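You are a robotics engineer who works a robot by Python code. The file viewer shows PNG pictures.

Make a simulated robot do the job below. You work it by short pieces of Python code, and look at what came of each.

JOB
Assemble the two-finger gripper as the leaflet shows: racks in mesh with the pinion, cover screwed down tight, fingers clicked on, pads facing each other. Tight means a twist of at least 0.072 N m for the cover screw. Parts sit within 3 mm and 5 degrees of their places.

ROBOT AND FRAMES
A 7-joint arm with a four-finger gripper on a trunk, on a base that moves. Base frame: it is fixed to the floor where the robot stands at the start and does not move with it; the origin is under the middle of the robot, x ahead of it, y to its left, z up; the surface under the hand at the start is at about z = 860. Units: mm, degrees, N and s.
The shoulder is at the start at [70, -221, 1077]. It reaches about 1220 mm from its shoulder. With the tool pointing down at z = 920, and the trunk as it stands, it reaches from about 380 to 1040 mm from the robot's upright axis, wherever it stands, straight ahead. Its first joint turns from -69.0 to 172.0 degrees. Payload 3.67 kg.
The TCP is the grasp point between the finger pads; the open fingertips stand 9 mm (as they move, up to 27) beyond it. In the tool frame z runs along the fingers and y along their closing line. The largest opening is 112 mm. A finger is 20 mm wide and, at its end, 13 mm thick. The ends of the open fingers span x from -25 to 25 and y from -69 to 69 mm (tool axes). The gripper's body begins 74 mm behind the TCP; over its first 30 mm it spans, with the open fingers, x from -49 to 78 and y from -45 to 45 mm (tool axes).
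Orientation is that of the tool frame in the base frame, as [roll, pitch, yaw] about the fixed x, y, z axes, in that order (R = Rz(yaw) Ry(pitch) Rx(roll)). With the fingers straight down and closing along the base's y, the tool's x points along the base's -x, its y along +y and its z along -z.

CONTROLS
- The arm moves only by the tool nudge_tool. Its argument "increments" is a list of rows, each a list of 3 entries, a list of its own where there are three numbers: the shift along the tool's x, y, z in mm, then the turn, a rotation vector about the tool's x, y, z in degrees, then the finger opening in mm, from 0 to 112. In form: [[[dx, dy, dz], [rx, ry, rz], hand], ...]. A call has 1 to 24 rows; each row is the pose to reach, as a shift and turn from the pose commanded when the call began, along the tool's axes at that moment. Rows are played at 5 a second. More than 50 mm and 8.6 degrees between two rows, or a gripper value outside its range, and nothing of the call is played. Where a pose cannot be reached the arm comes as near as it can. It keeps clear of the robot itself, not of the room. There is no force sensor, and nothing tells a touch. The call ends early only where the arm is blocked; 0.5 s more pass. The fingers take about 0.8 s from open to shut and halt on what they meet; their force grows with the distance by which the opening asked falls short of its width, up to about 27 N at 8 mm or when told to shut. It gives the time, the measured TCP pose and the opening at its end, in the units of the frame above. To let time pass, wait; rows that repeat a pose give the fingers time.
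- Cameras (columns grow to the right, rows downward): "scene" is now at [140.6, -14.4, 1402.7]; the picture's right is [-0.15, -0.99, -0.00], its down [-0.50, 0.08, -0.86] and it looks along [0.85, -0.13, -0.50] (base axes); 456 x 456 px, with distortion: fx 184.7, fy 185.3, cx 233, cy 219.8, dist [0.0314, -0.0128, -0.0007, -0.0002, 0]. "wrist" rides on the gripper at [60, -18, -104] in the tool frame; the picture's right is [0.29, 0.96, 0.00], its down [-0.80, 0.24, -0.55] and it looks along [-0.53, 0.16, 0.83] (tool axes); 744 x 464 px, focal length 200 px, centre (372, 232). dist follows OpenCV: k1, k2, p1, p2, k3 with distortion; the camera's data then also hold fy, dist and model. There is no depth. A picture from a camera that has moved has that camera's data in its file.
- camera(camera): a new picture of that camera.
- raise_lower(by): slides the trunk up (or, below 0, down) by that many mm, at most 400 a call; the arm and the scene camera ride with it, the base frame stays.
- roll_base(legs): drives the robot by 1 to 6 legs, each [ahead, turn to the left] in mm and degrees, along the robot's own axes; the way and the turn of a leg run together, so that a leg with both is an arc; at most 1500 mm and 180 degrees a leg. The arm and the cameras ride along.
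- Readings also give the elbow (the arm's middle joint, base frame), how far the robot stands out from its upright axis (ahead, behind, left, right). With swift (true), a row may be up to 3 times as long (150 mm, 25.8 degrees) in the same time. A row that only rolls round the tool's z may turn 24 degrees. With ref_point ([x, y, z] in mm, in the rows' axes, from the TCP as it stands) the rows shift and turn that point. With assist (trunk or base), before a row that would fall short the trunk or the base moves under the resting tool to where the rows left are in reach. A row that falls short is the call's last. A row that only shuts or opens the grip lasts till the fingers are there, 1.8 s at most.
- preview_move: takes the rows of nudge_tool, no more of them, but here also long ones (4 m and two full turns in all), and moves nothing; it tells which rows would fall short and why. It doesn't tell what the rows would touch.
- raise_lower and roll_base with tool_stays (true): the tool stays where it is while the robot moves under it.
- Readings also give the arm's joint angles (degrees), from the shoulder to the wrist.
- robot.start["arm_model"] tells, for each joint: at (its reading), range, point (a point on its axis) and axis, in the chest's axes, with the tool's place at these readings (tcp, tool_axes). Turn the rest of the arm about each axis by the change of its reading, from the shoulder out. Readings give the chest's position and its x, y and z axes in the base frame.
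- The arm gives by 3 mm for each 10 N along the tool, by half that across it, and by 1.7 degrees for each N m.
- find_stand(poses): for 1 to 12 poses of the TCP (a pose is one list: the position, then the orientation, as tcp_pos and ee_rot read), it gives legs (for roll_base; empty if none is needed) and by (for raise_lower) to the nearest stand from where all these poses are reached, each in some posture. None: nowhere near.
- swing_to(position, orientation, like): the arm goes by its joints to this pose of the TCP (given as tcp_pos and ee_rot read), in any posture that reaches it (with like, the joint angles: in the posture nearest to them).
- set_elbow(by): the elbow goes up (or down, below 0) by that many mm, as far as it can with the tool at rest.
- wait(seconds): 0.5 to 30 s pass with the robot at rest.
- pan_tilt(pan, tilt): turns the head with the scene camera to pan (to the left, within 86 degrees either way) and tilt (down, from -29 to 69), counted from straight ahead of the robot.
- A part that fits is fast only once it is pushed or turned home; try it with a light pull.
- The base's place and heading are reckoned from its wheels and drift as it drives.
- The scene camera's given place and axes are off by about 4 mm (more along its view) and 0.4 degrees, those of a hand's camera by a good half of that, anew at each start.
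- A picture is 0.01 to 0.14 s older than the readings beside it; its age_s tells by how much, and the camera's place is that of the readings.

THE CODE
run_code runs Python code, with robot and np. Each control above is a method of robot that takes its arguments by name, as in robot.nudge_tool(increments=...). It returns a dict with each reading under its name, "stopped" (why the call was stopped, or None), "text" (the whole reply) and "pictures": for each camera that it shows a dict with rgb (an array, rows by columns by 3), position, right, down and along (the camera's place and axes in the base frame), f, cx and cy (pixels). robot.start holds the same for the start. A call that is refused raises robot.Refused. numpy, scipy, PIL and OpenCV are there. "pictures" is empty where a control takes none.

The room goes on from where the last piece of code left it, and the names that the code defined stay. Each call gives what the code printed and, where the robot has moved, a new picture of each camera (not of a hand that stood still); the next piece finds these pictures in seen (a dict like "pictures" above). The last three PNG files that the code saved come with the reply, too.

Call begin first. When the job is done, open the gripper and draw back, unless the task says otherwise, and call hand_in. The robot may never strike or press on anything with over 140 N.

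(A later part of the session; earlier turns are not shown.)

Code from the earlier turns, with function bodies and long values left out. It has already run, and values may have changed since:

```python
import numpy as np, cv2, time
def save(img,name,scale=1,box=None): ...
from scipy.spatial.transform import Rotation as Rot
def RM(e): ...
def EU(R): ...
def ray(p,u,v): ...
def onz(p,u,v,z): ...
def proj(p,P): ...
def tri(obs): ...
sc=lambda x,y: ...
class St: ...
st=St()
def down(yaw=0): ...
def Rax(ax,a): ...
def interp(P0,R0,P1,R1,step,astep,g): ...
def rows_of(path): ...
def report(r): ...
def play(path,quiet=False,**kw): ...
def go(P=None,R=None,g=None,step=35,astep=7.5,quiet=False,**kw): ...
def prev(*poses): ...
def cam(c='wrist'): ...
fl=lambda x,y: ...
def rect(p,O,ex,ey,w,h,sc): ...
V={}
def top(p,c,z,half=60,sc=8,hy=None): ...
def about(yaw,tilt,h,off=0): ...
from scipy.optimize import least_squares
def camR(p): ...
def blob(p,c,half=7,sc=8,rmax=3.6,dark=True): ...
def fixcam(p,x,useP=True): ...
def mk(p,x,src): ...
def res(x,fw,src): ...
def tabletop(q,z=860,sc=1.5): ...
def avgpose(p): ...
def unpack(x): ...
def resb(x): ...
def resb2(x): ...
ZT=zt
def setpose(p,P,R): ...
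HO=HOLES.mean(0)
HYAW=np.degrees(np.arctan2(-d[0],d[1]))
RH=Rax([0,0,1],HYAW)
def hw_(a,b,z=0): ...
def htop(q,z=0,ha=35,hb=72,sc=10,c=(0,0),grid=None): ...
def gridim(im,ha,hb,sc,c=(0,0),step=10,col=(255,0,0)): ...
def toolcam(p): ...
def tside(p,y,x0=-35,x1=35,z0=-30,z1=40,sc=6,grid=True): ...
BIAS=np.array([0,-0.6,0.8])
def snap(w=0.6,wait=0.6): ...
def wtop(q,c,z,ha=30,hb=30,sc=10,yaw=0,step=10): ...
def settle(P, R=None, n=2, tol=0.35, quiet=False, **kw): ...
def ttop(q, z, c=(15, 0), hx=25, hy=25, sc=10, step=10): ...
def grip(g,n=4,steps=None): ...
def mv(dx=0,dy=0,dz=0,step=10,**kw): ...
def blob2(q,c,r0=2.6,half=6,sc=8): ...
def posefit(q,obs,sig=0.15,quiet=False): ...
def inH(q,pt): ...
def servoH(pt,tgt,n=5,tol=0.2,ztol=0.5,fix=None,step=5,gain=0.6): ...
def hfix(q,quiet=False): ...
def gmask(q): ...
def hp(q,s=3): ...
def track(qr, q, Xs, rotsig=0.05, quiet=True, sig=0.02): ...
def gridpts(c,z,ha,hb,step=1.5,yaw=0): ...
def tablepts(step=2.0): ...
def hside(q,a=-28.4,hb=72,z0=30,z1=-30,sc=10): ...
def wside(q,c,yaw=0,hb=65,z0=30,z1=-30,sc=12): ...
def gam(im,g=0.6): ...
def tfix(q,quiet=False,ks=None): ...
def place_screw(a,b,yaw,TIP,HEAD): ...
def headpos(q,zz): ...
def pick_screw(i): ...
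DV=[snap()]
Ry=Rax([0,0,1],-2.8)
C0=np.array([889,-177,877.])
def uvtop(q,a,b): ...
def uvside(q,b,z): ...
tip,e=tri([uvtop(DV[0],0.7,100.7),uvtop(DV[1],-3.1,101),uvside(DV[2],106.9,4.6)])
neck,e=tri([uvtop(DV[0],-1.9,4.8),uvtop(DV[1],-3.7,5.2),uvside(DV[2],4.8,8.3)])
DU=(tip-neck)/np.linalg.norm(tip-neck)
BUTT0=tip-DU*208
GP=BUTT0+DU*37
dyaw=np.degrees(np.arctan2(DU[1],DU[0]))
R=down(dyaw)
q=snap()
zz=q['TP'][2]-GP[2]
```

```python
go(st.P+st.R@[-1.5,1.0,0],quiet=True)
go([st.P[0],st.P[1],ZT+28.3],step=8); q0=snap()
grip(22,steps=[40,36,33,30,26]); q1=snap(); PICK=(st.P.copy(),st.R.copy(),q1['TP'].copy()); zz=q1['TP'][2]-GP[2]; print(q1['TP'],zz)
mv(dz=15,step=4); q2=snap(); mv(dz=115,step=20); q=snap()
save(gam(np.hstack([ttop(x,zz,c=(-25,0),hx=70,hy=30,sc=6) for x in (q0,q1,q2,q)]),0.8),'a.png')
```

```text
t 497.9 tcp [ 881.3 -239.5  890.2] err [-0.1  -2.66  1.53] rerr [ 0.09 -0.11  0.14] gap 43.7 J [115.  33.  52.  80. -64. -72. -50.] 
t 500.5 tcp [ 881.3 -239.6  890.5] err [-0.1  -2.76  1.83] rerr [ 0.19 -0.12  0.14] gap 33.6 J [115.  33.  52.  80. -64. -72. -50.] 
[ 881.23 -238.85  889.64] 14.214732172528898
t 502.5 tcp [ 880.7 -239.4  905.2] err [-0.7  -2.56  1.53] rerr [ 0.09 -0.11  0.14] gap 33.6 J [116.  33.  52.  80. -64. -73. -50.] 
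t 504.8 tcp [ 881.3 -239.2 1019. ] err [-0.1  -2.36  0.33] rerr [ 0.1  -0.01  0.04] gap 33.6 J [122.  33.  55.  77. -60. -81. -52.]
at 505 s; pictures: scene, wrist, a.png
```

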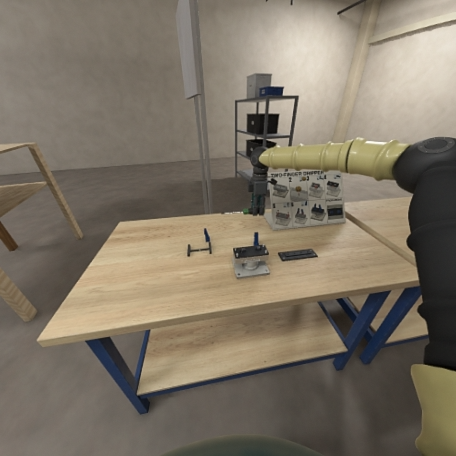

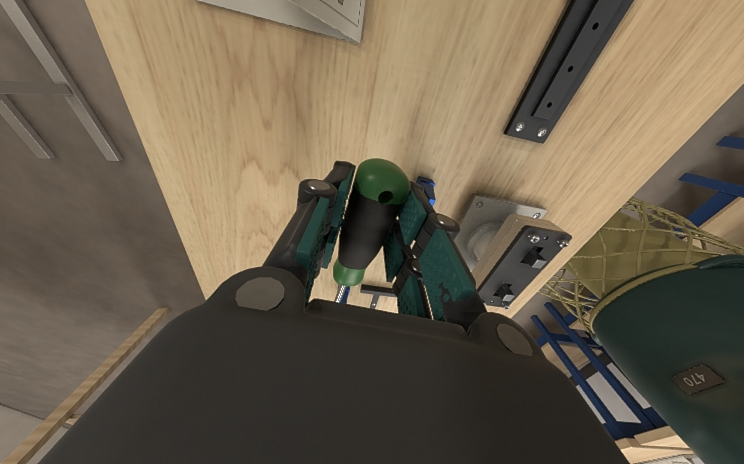

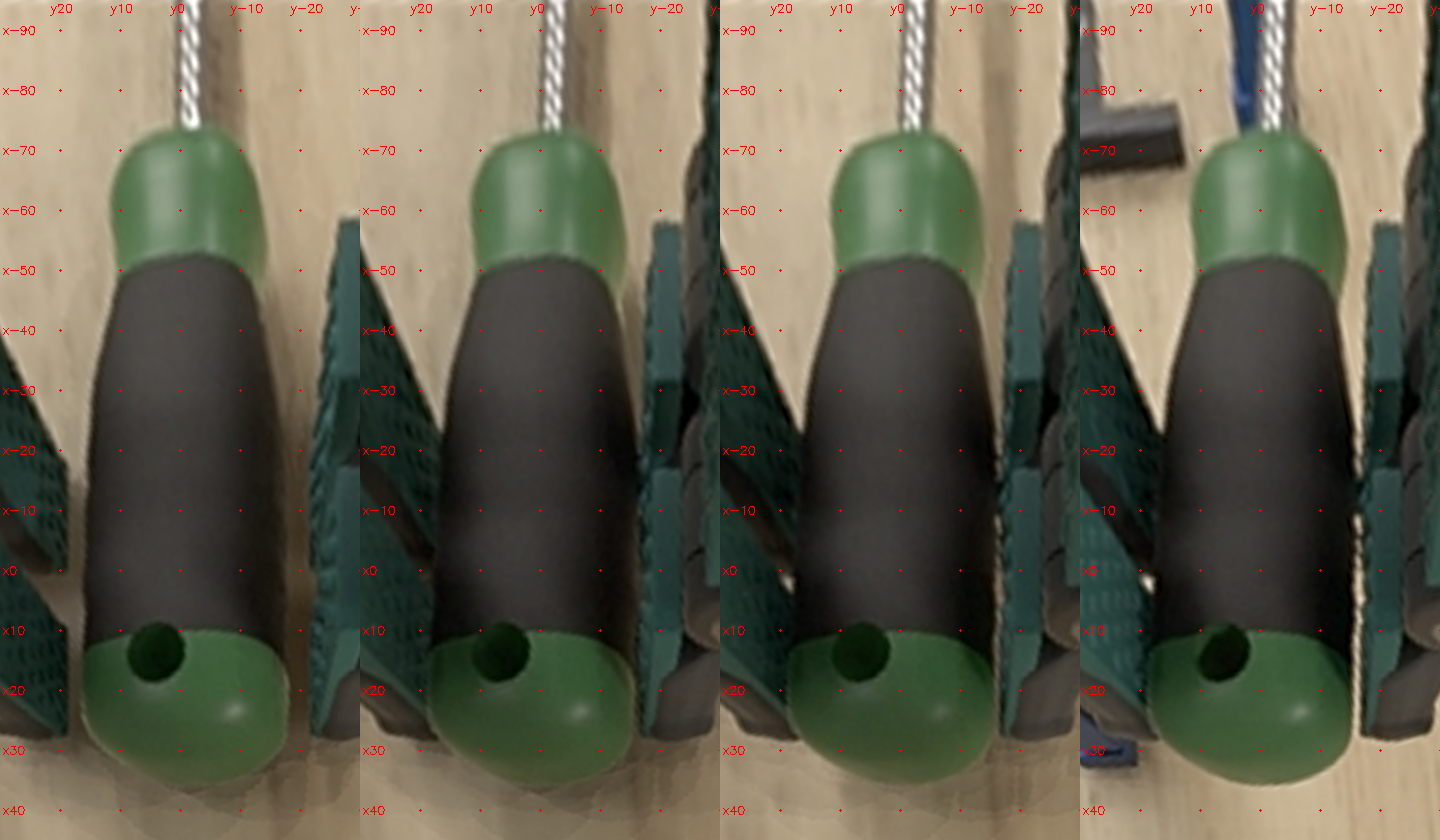

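```python
Rh=Rax(RH[:,1],-86)@down(180+HYAW); print(Rh)
prev(([700,-160,1060],down(60)),([600,-160,1060],down(179)),([560,-163,1040],Rax(RH[:,1],-45)@down(180+HYAW)),([560,-163,965],Rh),([622,-162,960],Rh),([622,-162,1100],Rh),([680,-160,1200],down(180)))
```

```text
[[ 0.07  0.02  1.  ]
 [ 0.   -1.    0.02]
 [ 1.   -0.   -0.07]]
would fall short: row 3, 4, 5, 6, 7 (row 3: joint 4 at its end (1 is at the shoulder); short by 6.0 mm and 5.0 degrees; another posture of the arm reaches the last pose; with assist the robot looks for a place from which the rows are in reach)
at 505 s; pictures: scene, wrist
```

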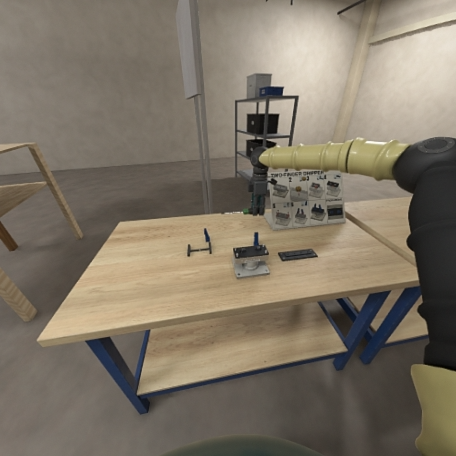

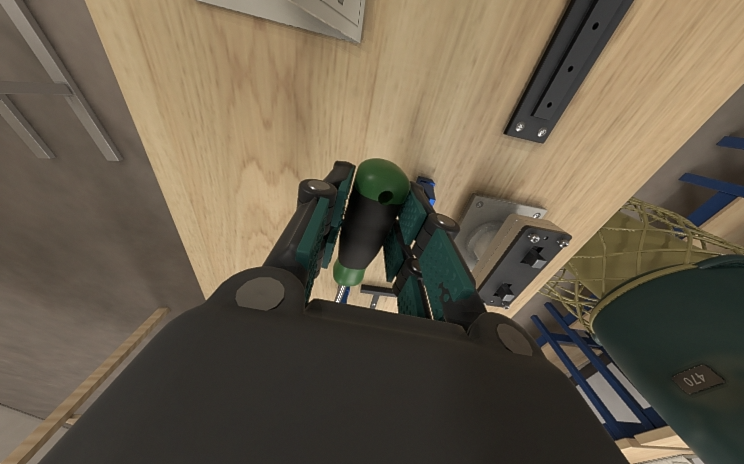

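```python
go([800,-200,1060],down(60),step=25,quiet=True)
go([660,-162,1060],down(HYAW),step=25)
r=robot.raise_lower(by=280,tool_stays=True); st.last=r; report(r); print(r['text'])
prev(([620,-160,1060],down(90)),([600,-160,1060],down(179)),([560,-163,1040],Rax(RH[:,1],-45)@down(180+HYAW)),([560,-163,965],Rh),([622,-162,960],Rh),([622,-162,1100],Rh),([680,-160,1200],down(180)))
```

```text
t 508.7 tcp [ 660.3 -165.1 1060.6] err [ 0.3 -3.1  0.6] rerr [ 0.2   0.   -0.32] gap 33.6 J [146.  34.  41. 111. -50. -69.  49.] 
t 513.4 tcp [ 660.1 -165.2 1059.8] err [ 0.1 -3.2 -0.2] rerr [ 0.3   0.   -0.22] gap 33.6 J [127.  28.  31. 115. -69. -45.  60.] 
t: 513.4
tcp_pos: [660.1, -165.2, 1059.8]
ee_rot: [179.7, 0.0, -179.3]
finger_gap: 33.6
joint angles: [127.1, 28.4, 31.2, 115.4, -68.9, -44.6, 60.0]
elbow: [458.6, -450.4, 1609.9]
trunk travel left (down, up): [-805.0, 35.0]
robot x, y, heading: [1.7, -6.3, 0.4]
stands out: [725.0, 280.0, 300.0, 545.0]
chest position: [0.4, -0.1, 1355.2]
chest axes: [[1.0, 0.0, -0.0003], [0.0, 1.0, 0.0004], [0.0003, -0.0004, 1.0]]
head pan, tilt: [-8.8, 30.1]
would fall short: row 3, 4, 5, 6, 7 (row 3: joint 4 at its end (1 is at the shoulder); short by 4.0 mm and 4.0 degrees; another posture of the arm reaches the last pose; with assist the robot looks for a place from which the rows are in reach)
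at 513 s; pictures: scene, wrist
```

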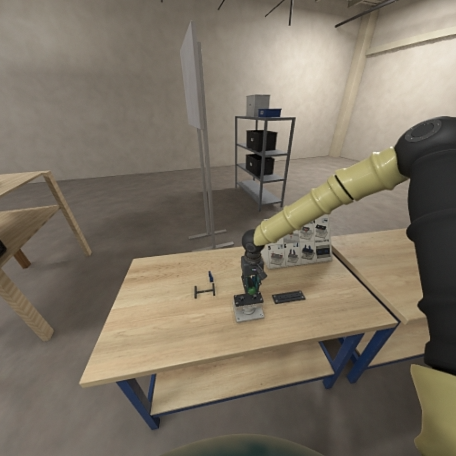

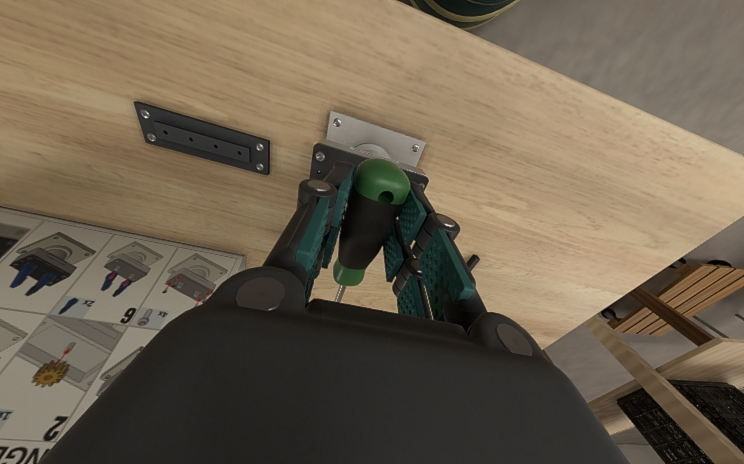

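```python
def Rp(p): return Rax(RH[:,1],-p)@down(180+HYAW)
prev(([640,-160,1040],down(90)),([640,-160,1040],down(179)),([630,-163,1040],Rp(45)),([600,-163,1030],Rp(70)),([565,-163,1010],Rp(86)),([565,-163,965],Rh),([622,-162,960],Rh),([640,-162,1020],Rh),([700,-162,1120],Rp(60)),([700,-160,1180],down(180)))
```

```text
would fall short: row 4, 5, 6, 7, 8, 9 (row 4: joint 5 at its end (1 is at the shoulder); short by 24.0 mm and 28.0 degrees; another posture of the arm reaches the last pose; with assist the robot looks for a place from which the rows are in reach)
at 513 s; pictures: scene, wrist
```

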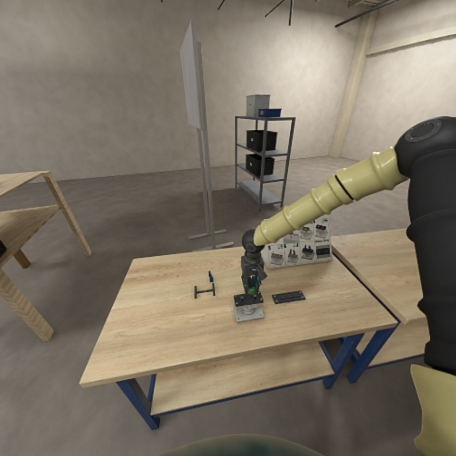

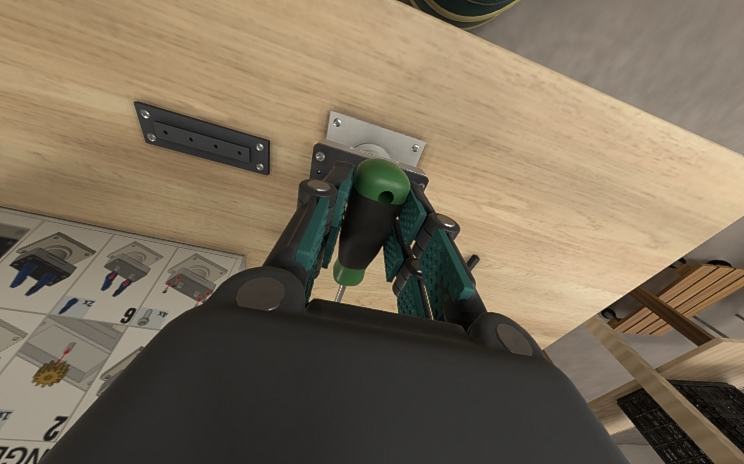

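```python
AM=robot.start['arm_model']; Aat=np.array(AM['at']); Apt=np.array(AM['point']); Aax=np.array(AM['axis']); Arg=np.array(AM['range'])
def fk(j,chest):
    R=np.eye(3); t=np.zeros(3); el=None
    for i in range(7):
        if i==3: el=R@Apt[3]+t+chest
        Ri=Rax(Aax[i],j[i]-Aat[i]); t=t+R@(Apt[i]-Ri@Apt[i]); R=R@Ri
    return R@np.array(AM['tcp'])+t+chest, R@np.array(AM['tool_axes']).T, el
chest=np.array([0,0,1355.2]); print(fk(st.last['joint angles'],chest))
def ik(P,R,j0,j3):
    def f(j):
        p,r,_=fk(j,chest); return np.r_[p-P,200*Rot.from_matrix(r@R.T).as_rotvec(),(j[2]-j3)]
    so=least_squares(f,j0); return so.x,so.cost
path=[([640,-160,1040],down(90)),([640,-160,1040],down(179)),([630,-163,1040],Rp(25)),([630,-163,1040],Rp(45)),([600,-163,1030],Rp(58)),([600,-163,1030],Rp(70)),([565,-163,1010],Rp(86)),([565,-163,965],Rh),([622,-162,960],Rh)]
for j3 in (31,50,70,-20):
    j=np.array(st.last['joint angles']); print('j3',j3)
    for P,R in path:
        j,c=ik(np.array(P,float),R,j,j3); print('  ',j.round(0),round(c,2),fk(j,chest)[2].round(0))
```

```text
(array([ 659.27, -163.98, 1058.93]), array([[-1.  , -0.01, -0.  ],
       [-0.01,  1.  ,  0.  ],
       [ 0.  ,  0.  , -1.  ]]), array([ 460.66, -451.74, 1611.92]))
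j3 31
   [126.  28.  31. 118. -73. -43. -25.] 0.0 [ 467. -451. 1604.]
   [ 126.   28.   31.  118.  -73.  -43. -114.] 0.0 [ 466. -451. 1604.]
   [ 125.   33.   31.  131. -125.  -45.  -73.] 0.0 [ 453. -487. 1588.]
   [ 119.   35.   31.  137. -156.  -62.  -53.] 0.0 [ 468. -500. 1542.]
   [ 110.   36.   31.  141. -174.  -80.  -47.] 0.0 [ 488. -508. 1478.]
   [ 104.   35.   31.  140. -188.  -93.  -46.] 0.0 [ 500. -507. 1428.]
   [  91.   35.   31.  137. -209. -110.  -49.] 0.0 [ 507. -503. 1328.]
   [  86.   34.   31.  133. -211. -110.  -48.] 0.0 [ 509. -494. 1292.]
   [  89.   32.   31.  128. -207. -105.  -44.] 0.0 [ 520. -482. 1318.]
j3 50
   [113.  41.  50. 118. -85. -61. -21.] 0.0 [ 458. -541. 1493.]
   [ 113.   41.   50.  118.  -85.  -61. -110.] 0.0 [ 458. -541. 1493.]
   [ 111.   46.   50.  131. -124.  -61.  -86.] 0.0 [ 434. -576. 1468.]
   [ 104.   48.   50.  137. -154.  -70.  -71.] 0.0 [ 433. -589. 1422.]
   [  95.   49.   50.  141. -176.  -82.  -66.] 0.0 [ 432. -596. 1362.]
   [  88.   49.   50.  140. -193.  -89.  -65.] 0.0 [ 431. -595. 1320.]
   [  75.   48.   50.  137. -219. -100.  -66.] 0.0 [ 418. -591. 1240.]
   [  71.   47.   50.  133. -222.  -99.  -64.] 0.0 [ 417. -583. 1211.]
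   [  75.   45.   50.  128. -217.  -95.  -60.] 0.0 [ 437. -571. 1233.]
j3 70
   [ 97.  47.  70. 118. -93. -75. -20.] 0.0 [ 445. -581. 1390.]
   [  97.   47.   70.  118.  -93.  -75. -109.] 0.0 [ 445. -581. 1390.]
   [  94.   53.   70.  131. -125.  -72.  -95.] 0.0 [ 414. -613. 1365.]
   [  87.   54.   70.  137. -155.  -76.  -84.] 0.0 [ 399. -624. 1323.]
   [  77.   56.   70.  141. -178.  -83.  -80.] 0.0 [ 381. -630. 1271.]
   [  70.   55.   70.  140. -196.  -86.  -78.] 0.0 [ 371. -630. 1235.]
   [  58.   55.   70.  137. -224.  -91.  -76.] 0.0 [ 341. -626. 1170.]
   [  54.   53.   70.  133. -227.  -90.  -73.] 0.0 [ 335. -618. 1146.]
   [  58.   52.   70.  128. -223.  -86.  -71.] 0.0 [ 361. -608. 1162.]
j3 -20
   [ 132.  -36.  -20.  118.   71.  -41. -142.] 0.0 [ 412.   74. 1615.]
   [ 132.  -36.  -20.  118.   71.  -41. -231.] 0.0 [ 412.   74. 1615.]
   [ 132.  -44.  -20.  131.  126.  -40. -277.] 0.0 [ 378.  129. 1588.]
   [ 127.  -48.  -20.  137.  163.  -54. -300.] 0.0 [ 377.  158. 1540.]
   [ 118.  -52.  -20.  141.  184.  -70. -308.] 0.0 [ 380.  179. 1482.]
   [ 111.  -51.  -20.  140.  198.  -81. -312.] 0.0 [ 398.  174. 1446.]
   [  98.  -48.  -20.  137.  218. -101. -314.] 0.0 [ 426.  159. 1370.]
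   [  93.  -45.  -20.  133.  219. -104. -318.] 0.0 [ 449.  136. 1339.]
   [  96.  -41.  -20.  128.  213.  -99. -322.] 0.0 [ 470.  113. 1362.]
at 513 s; pictures: none, as the robot has not moved
```

```python
go(hw_(-40.4,0.7,60)-BIAS,step=15,quiet=True)
q=servoH([0,0,0],[-40.4,0.7,42],fix=tfix,tol=0.6,n=3); qs=[q]
for dz in (-3,-1.5,-1.5,-1.2):
    mv(dz=dz,step=1,quiet=True); q=tfix(snap(),quiet=True); qs.append(q)
    print('cmd',(RH.T@(st.P+BIAS-HO)),inH(q,[0,0,0]),q['g'])
save(gam(np.hstack([ttop(x,14.2,c=(-25,0),hx=70,hy=26,sc=6) for x in qs]),0.8),'a.png')
```

```text
-> [-39.71   0.55  43.04]
  -> [-39.37   0.12  42.27]
  -> [-39.91   1.03  41.77]
cmd [-41.27   2.99  39.53] [-40.11   1.95  39.24] 33.6
cmd [-41.27   2.99  38.03] [-40.87   1.63  38.01] 33.6
cmd [-41.27   2.99  36.53] [-40.47   1.2   35.95] 33.6
cmd [-41.27   2.99  35.33] [-41.29   1.15  36.53] 33.6
at 525 s; pictures: scene, wrist, a.png
```

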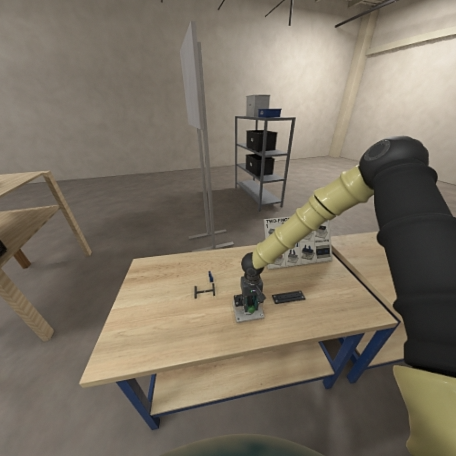

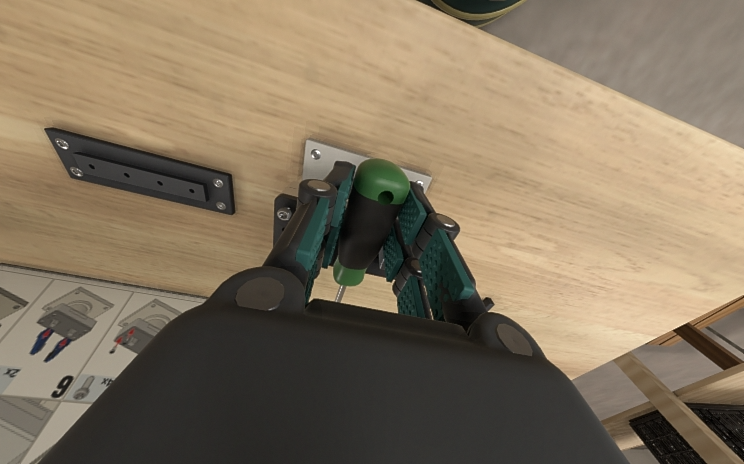

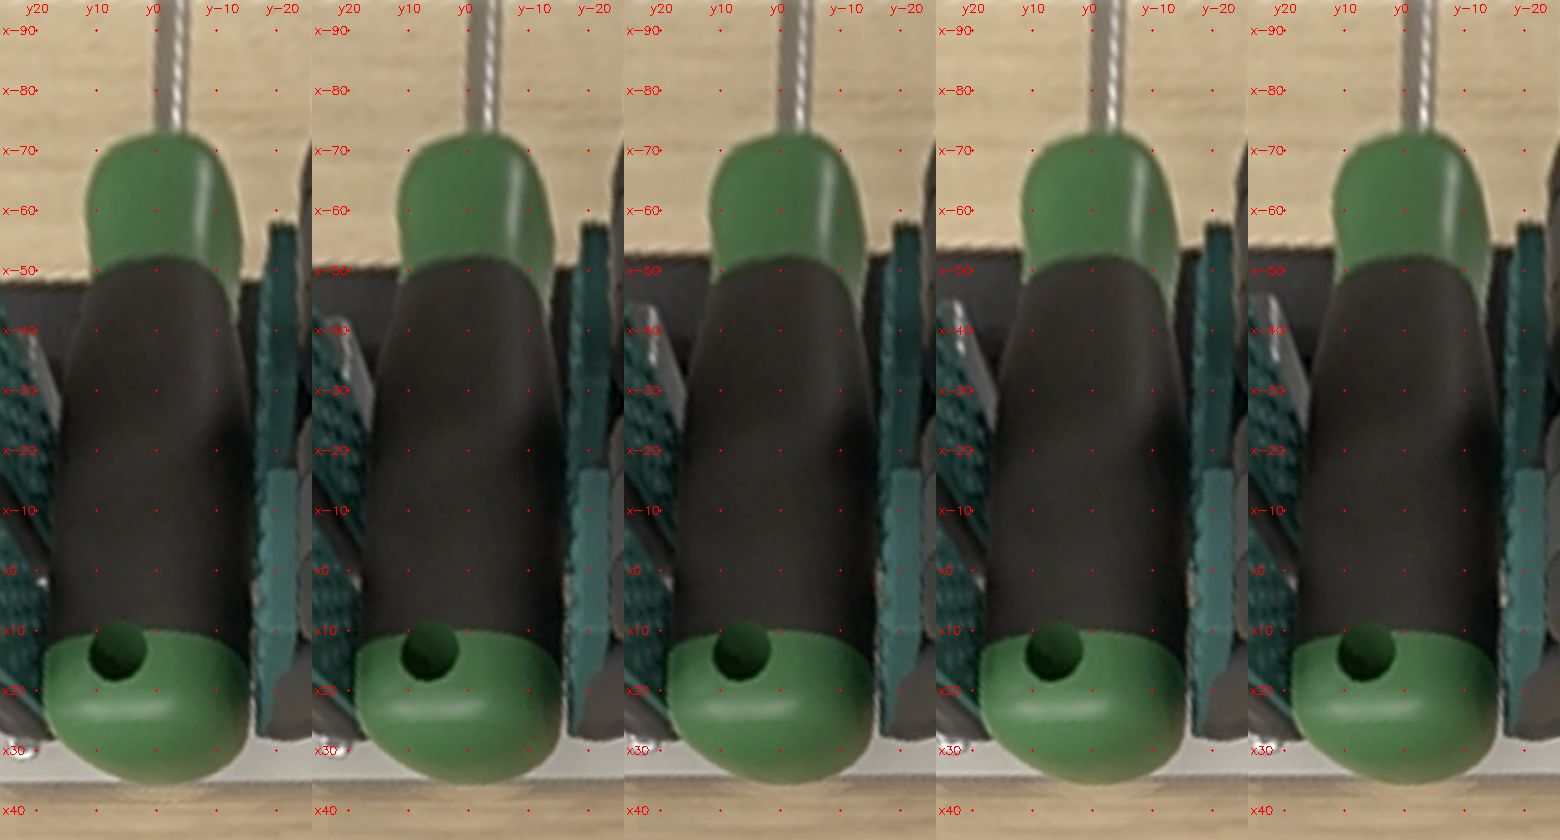

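```python
mv(dz=-1.5,step=1,quiet=True); q=tfix(snap(),quiet=True); qs=[q]; print('cmd',(RH.T@(st.P+BIAS-HO)),inH(q,[0,0,0]),q['g'])
grip(35.5,steps=[28,31,33]); robot.wait(seconds=1); q=tfix(snap(),quiet=True); qs.append(q); print(inH(q,[0,0,0]),q['g'])
save(gam(np.hstack([ttop(x,14.2,c=(-25,0),hx=70,hy=26,sc=6) for x in qs]),0.8),'a.png')
```

```text
cmd [-41.27   2.99  33.83] [-41.25   1.28  36.23] 33.6
t 528.0 tcp [ 636.6 -161.3  969.3] err [-0.87 -2.89 -0.4 ] rerr [ 0.1  -0.1  -0.12] gap 35.4 J [120.  24.  27. 116. -78. -36.  69.] 
[-41.41   1.76  32.93] 35.4
at 530 s; pictures: scene, wrist, a.png
```

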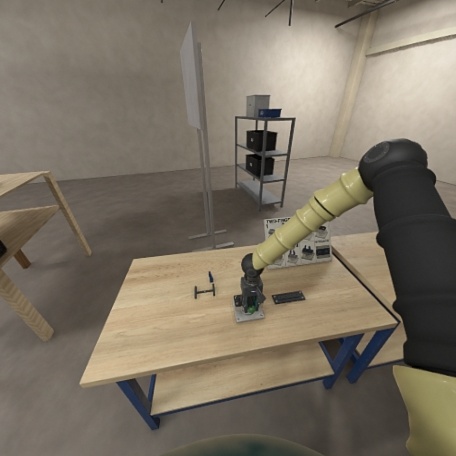

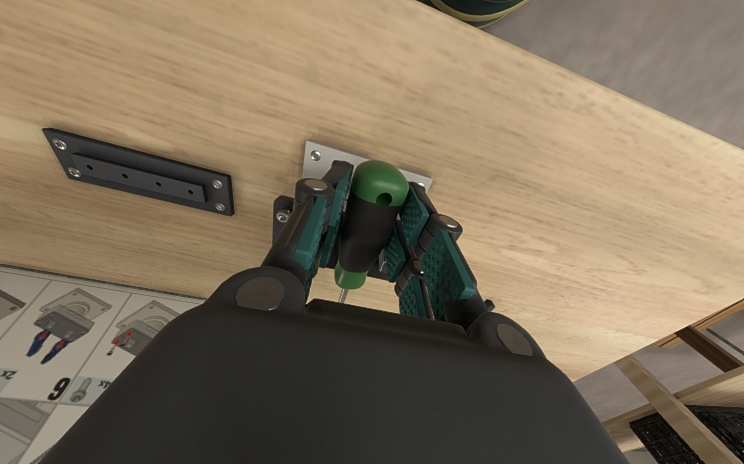

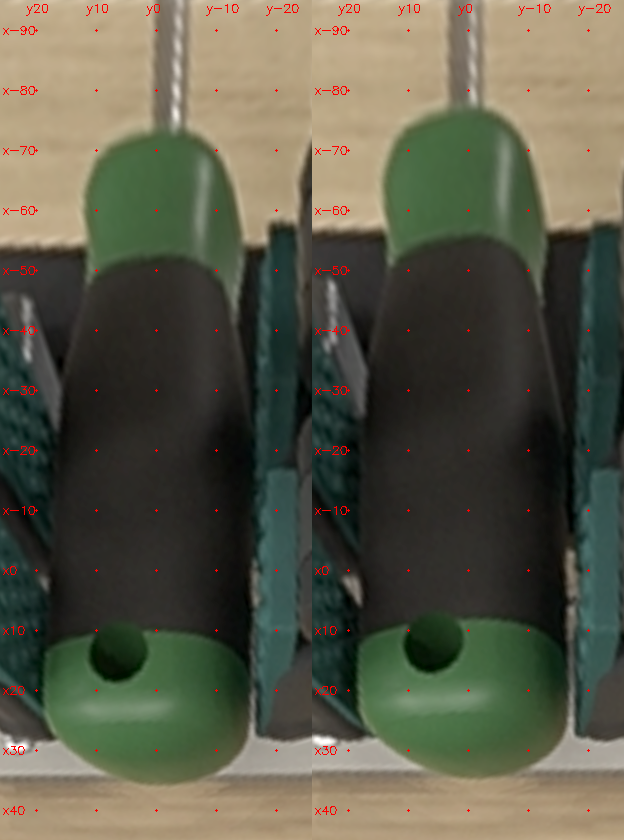

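```python
grip(44,steps=[39,42]); robot.wait(seconds=1.5); qa=tfix(snap(),quiet=True)
mv(dz=45,step=8); qb=tfix(snap(),quiet=True)
go(hw_(0,0,130),g=100,quiet=True); qc=tfix(snap(),quiet=True)
save(gam(np.hstack([gridim(htop(x,20,115,35,5,c=(25,0)),115,35,5,c=(25,0)) for x in (qa,qb,qc)]),0.8),'a.png'); print([RH.T@(x['position']-HO) for x in (qa,qb,qc)])
```

```text
t 531.2 tcp [ 637.5 -160.6  969. ] err [ 0.03 -2.19 -0.7 ] rerr [-0.   -0.   -0.22] gap 44.1 J [120.  24.  27. 116. -78. -36.  69.] 
t 534.9 tcp [ 638.  -161.1 1014.5] err [ 0.53 -2.69 -0.2 ] rerr [ 0.1  -0.2  -0.12] gap 44.1 J [125.  26.  28. 117. -74. -39.  66.] 
[array([-102.07,  -15.54,  136.48]), array([-102.3 ,  -15.43,  180.22]), array([-61.4 , -19.47, 234.19])]
at 537 s; pictures: scene, wrist, a.png
```

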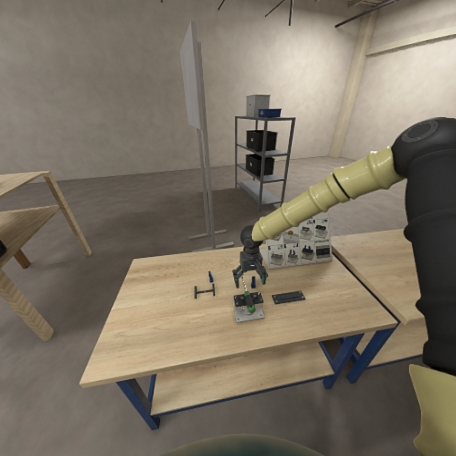

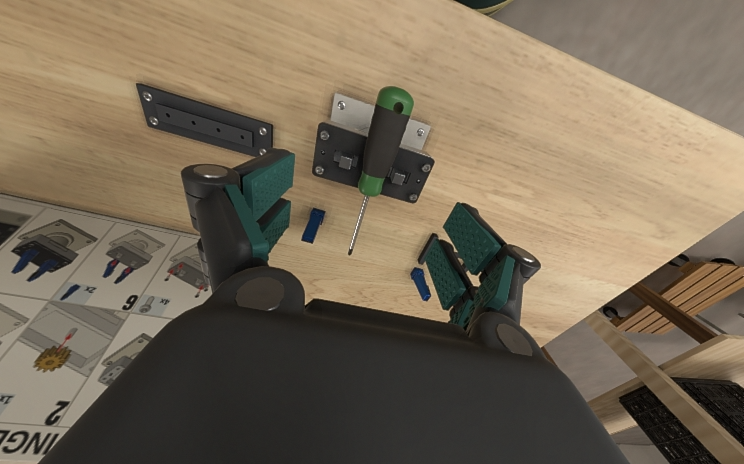

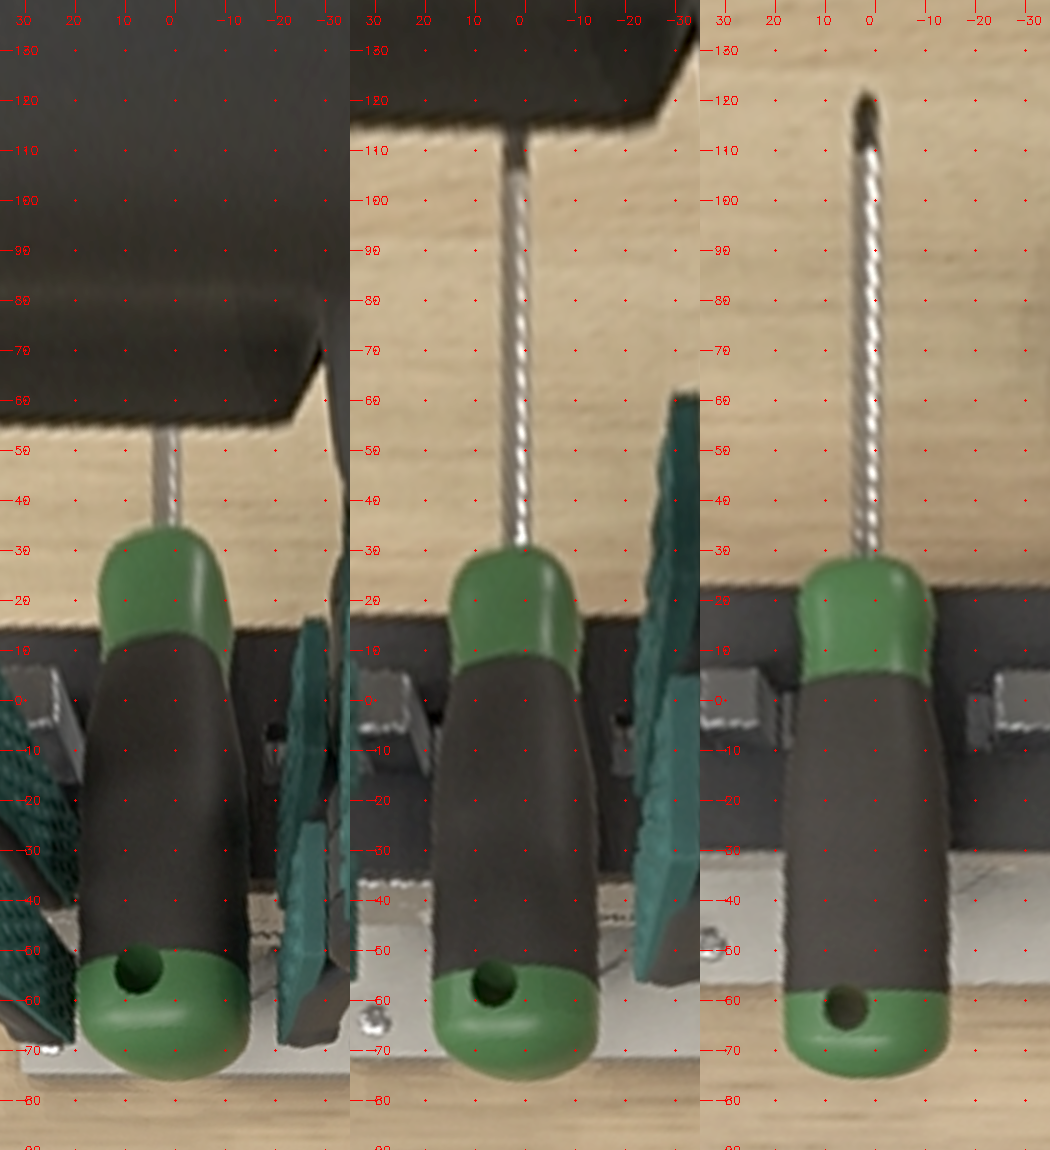

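```python
go([680,-160,1160],g=60,quiet=True)
Pt=np.array([680,-160,1160.]); Rt=down(179)
j,c=ik(Pt,Rt,np.array([113,41,50,118,95,61,70.]),50); print(j,c)
r=robot.swing_to(position=Pt.tolist(),orientation=EU(Rt).tolist(),like=j.tolist()); st.P=Pt.copy(); st.R=Rt.copy(); st.last=r; report(r); print(r['elbow'])
prev(([640,-160,1060],down(179)),([630,-163,1040],Rp(45)),([600,-163,1030],Rp(70)),([565,-163,1010],Rp(86)),([565,-163,965],Rh),([622,-162,960],Rh),([640,-162,1020],Rh),([700,-162,1120],Rp(60)),([700,-160,1180],down(180)))
```

```text
[123.68  39.2   50.   113.01 108.68  65.59  61.6 ] 2.42530323931686e-25
t 544.2 tcp [ 679.2 -160.9 1160.6] err [-0.8 -0.9  0.6] rerr [-0.2  0.  -0.1] gap 60.3 J [124.  38.  49. 113. 109.  65.  62.] 
[433.0, -522.3, 1576.6]
every row is in reach
at 544 s; pictures: scene, wrist
```

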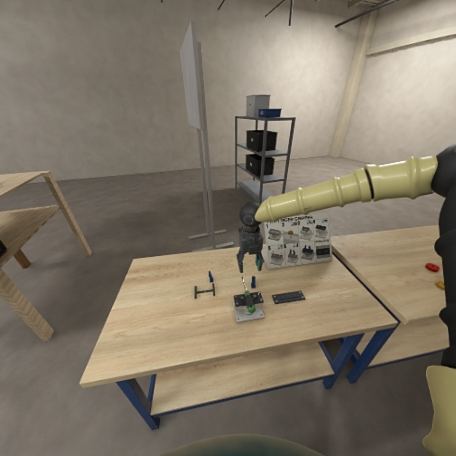

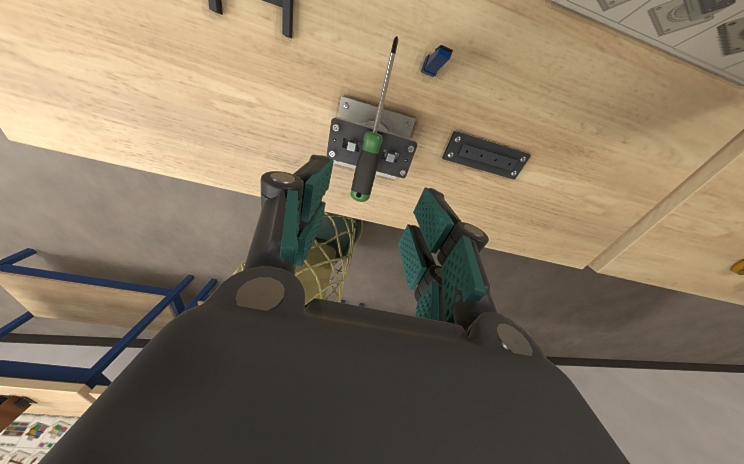

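```python
BIAS=np.zeros(3)
DB=hw_(-76.5,1.0,26.4); RG=Rax([0,0,1],0.47)@Rp(85.8); DA=RG[:,2]; print(DA)
go([640,-160,1060],down(179)); go([630,-163,1040],Rp(45)); go([600,-163,1030],Rp(70)); go([565,-162,1010],RG)
go(DB-DA*35,RG,step=10); q=snap(); print(st.last['elbow'])
def tplane(q,x=0,z0=-30,z1=200,hy=35,sc=5):
    im=rect(toolcam(q),[x,-hy,z1],[0,1,0],[0,0,-1],2*hy,z1-z0,sc).copy()
    for z in range(int(np.ceil(z0/10)*10),int(z1),10):
        v=int((z1-z)*sc); cv2.putText(im,str(z),(2,v+4),0,0.4,(255,0,0),1)
        for y in range(-int(hy)//10*10+10,int(hy),10): cv2.circle(im,(int((y+hy)*sc),v),1,(255,0,0),-1)
    return im
save(gam(tplane(q,0,0,260,35,4.5),0.8),'a.png')
```

```text
[ 1.    0.02 -0.07]
t 546.1 tcp [ 641.  -159.3 1060.6] err [1.  0.7 0.6] rerr [-0.2  0.  -0.1] gap 60.3 J [119.  38.  45. 118.  99.  57.  69.] 
t 548.0 tcp [ 632.6 -162.8 1040.9] err [2.6 0.2 0.9] rerr [0.28 0.1  0.06] gap 60.3 J [112.  42.  40. 137.  25.  66. 117.] 
t 549.3 tcp [ 601.5 -164.  1030. ] err [ 1.5 -1.   0. ] rerr [0.17 0.3  0.15] gap 60.3 J [ 99.  41.  37. 140. -10.  91. 127.] 
t 550.3 tcp [ 567.5 -162.8 1010.7] err [ 2.5 -0.8  0.7] rerr [-0.09  0.1  -0.19] gap 60.3 J [ 90.  37.  33. 138. -30. 109. 128.] 
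t 551.7 tcp [ 568.1 -162.7  965.5] err [ 0.71 -0.29 -0.14] rerr [-0.11 -0.2  -0.18] gap 60.3 J [ 81.  40.  38. 133. -36. 105. 125.] 
[473.6, -539.1, 1263.1]
at 552 s; pictures: scene, wrist, a.png
```

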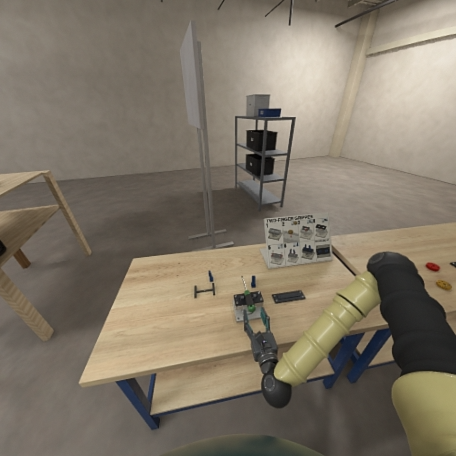

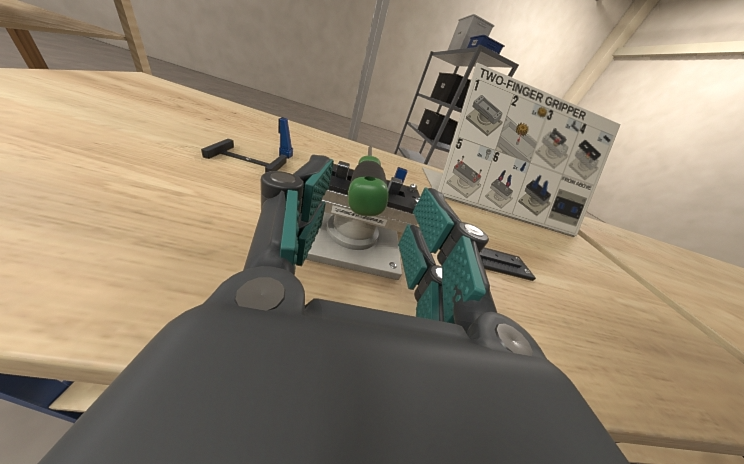

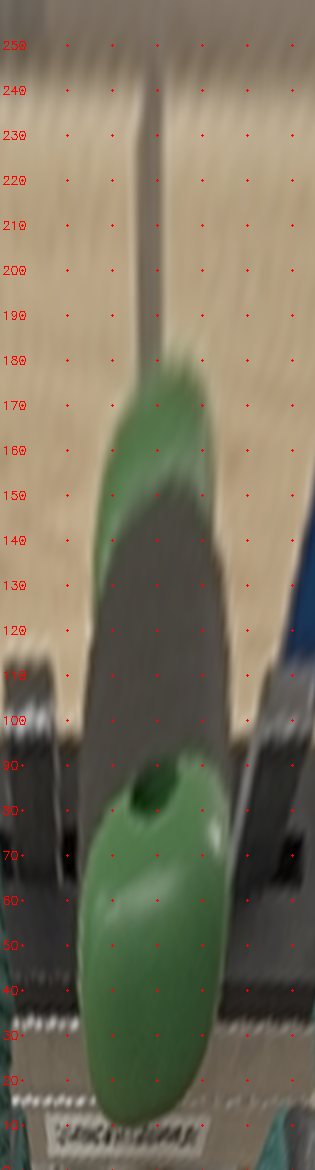

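```python
go(DB+DA*18.5+RG@[0,-0.7,0],RG,g=46,step=8); q=snap(); print(RG.T@(q['TP']-DB))
save(gam(tplane(q,0,-40,210,35,4.5),0.8),'a.png')
```

```text
t 554.3 tcp [ 623.  -161.6  963.1] err [ 2.29 -1.18  1.38] rerr [-0.07 -0.2  -0.09] gap 46.5 J [ 83.  40.  40. 128. -33.  99. 126.] 
[ 0.73 -0.41 20.03]
at 555 s; pictures: scene, wrist, a.png
```

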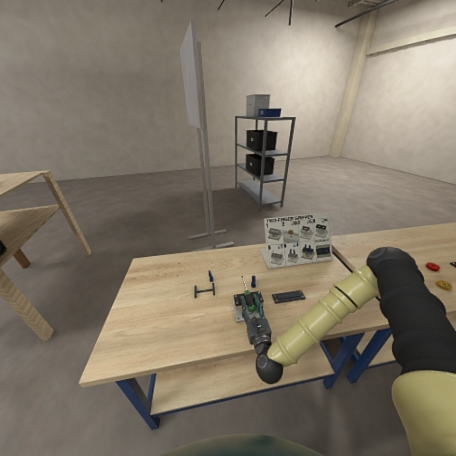

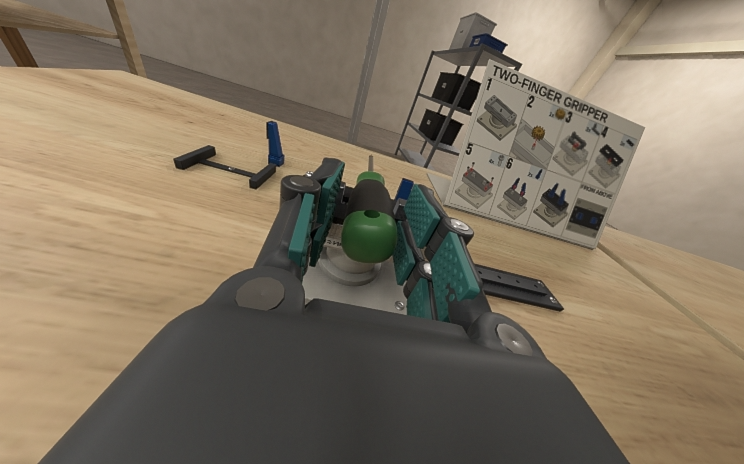

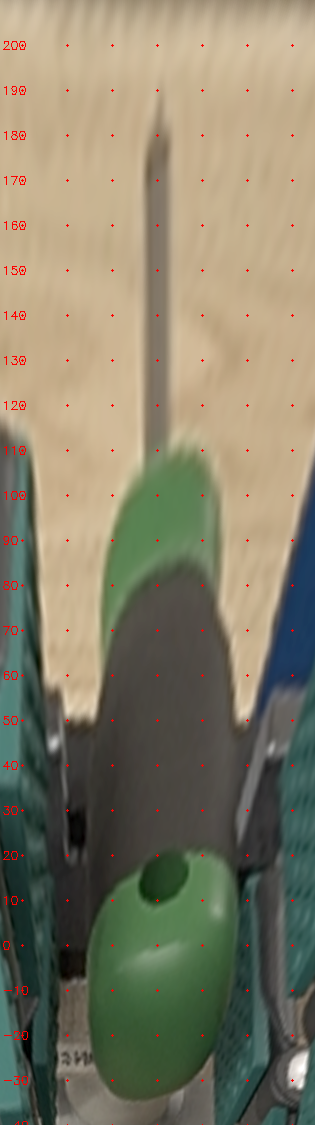

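```python
go(st.P+RG@[-0.6,0.3,-0.5],quiet=True); q0=snap(); print(RG.T@(q0['TP']-DB))
grip(15,steps=[42,38,35,32,28,22]); q1=snap(); GRASP=(st.P.copy(),st.R.copy(),q1['TP'].copy(),q1['TR'].copy())
mv(dz=10,step=2); q2=snap(); mv(dz=35,step=8); q3=snap()
save(gam(np.hstack([tplane(x,0,-40,210,30,4.5) for x in (q0,q1,q2,q3)]),0.8),'a.png')
```

```text
[-0.66 -0.14 18.74]
t 558.7 tcp [ 620.7 -160.9  961.3] err [ 0.53 -0.17  0.14] rerr [ 0.11 -0.1   0.01] gap 32.6 J [ 83.  40.  40. 128. -33.  99. 127.] 
t 560.7 tcp [ 620.7 -161.1  970.8] err [ 0.53 -0.37 -0.36] rerr [ 0.06  0.2  -0.09] gap 32.6 J [ 84.  40.  41. 130. -32.  99. 126.] 
t 562.6 tcp [ 620.6 -159.7 1005.9] err [ 0.43  1.03 -0.26] rerr [ 0.09  0.1  -0.09] gap 32.6 J [ 87.  42.  41. 132. -30.  99. 124.]
at 563 s; pictures: scene, wrist, a.png
```

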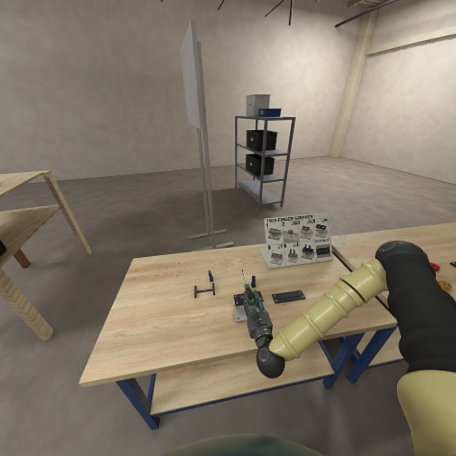

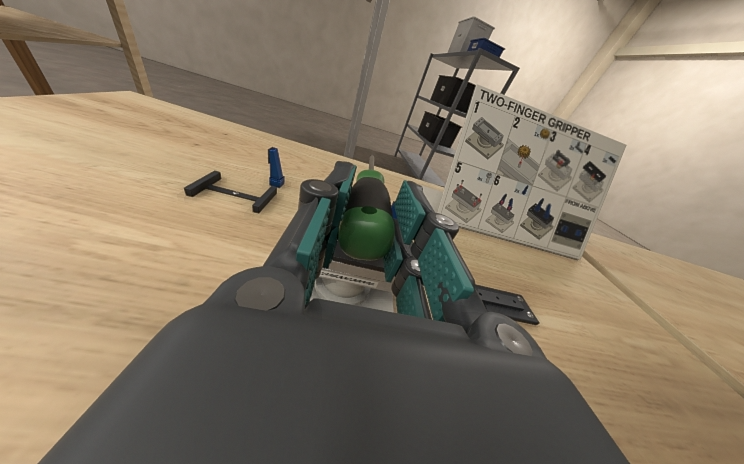

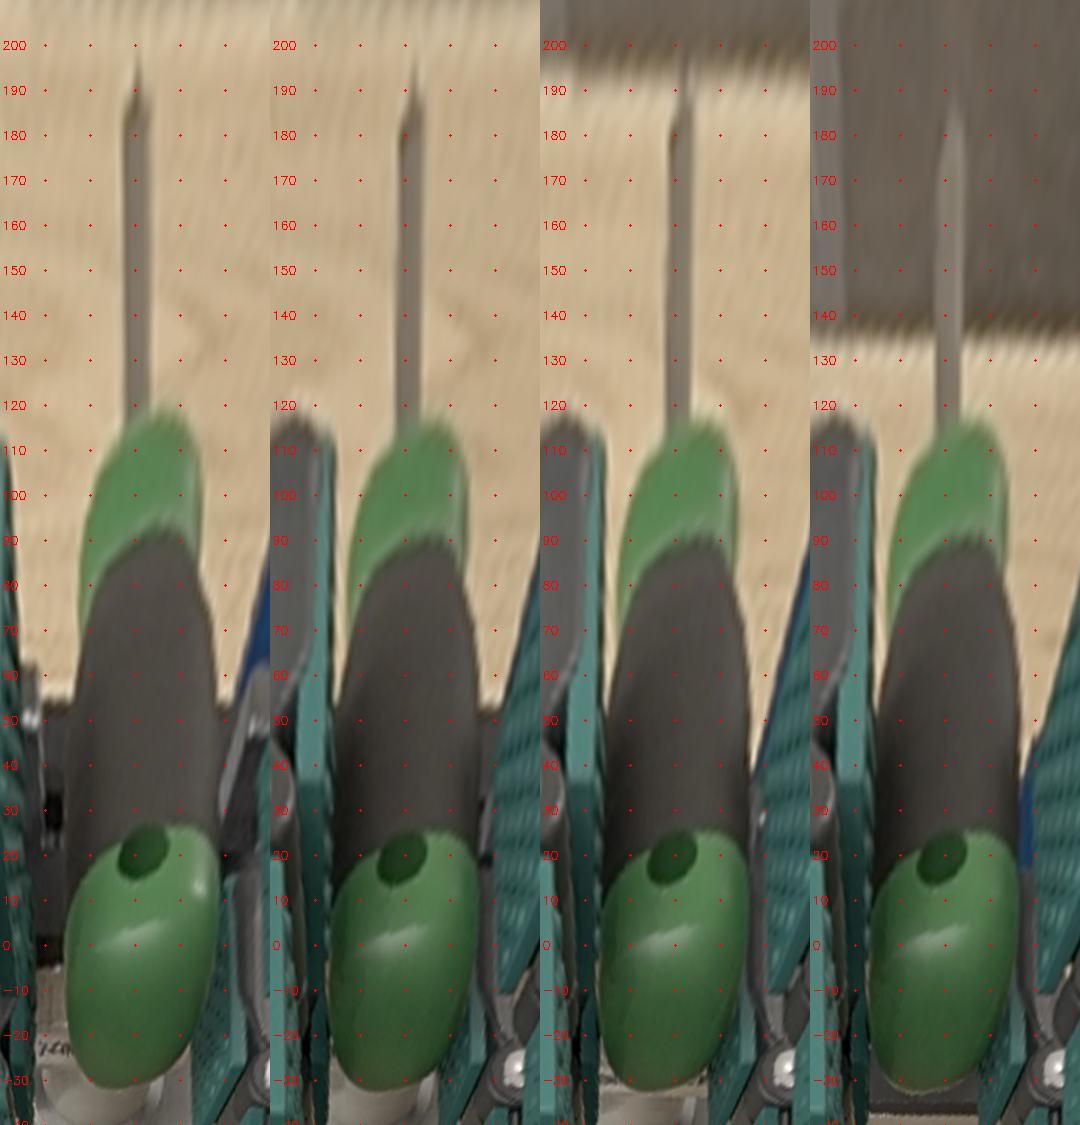

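```python
go([640,-162,1030],RG,step=15,quiet=True); go([700,-162,1130],Rp(60),step=20,astep=5,quiet=True); go([700,-160,1200],down(179),step=20,astep=5)
go([745,-130,1170],step=20); q=snap(); print(st.last['text'])
save(gam(np.hstack([ttop(q,189.5,c=(0,0),hx=25,hy=20,sc=16,step=5)]),0.8),'a.png')
```

```text
t 569.0 tcp [ 699.7 -161.6 1199.3] err [-0.3 -1.6 -0.7] rerr [-0.  -0.1 -0. ] gap 32.6 J [122.  41.  57. 110. 110.  73.  60.] 
t 570.4 tcp [ 744.8 -132.  1167.5] err [-0.2 -2.  -2.5] rerr [-0.  -0.1 -0. ] gap 32.6 J [118.  35.  57. 103. 110.  71.  58.] 
t: 571.0
tcp_pos: [745.3, -131.6, 1167.1]
ee_rot: [-180.0, 0.0, -1.0]
finger_gap: 32.6
joint angles: [118.0, 35.4, 57.0, 102.7, 109.7, 70.6, 58.4]
elbow: [468.1, -499.2, 1538.8]
trunk travel left (down, up): [-800.0, 40.0]
robot x, y, heading: [1.7, -6.3, 0.4]
stands out: [833.0, 280.0, 300.0, 593.0]
chest position: [1.2, -0.8, 1348.5]
chest axes: [[1.0, 0.0001, -0.0004], [-0.0001, 1.0, 0.0004], [0.0004, -0.0004, 1.0]]
head pan, tilt: [-8.8, 30.1]
at 571 s; pictures: scene, wrist, a.png
```

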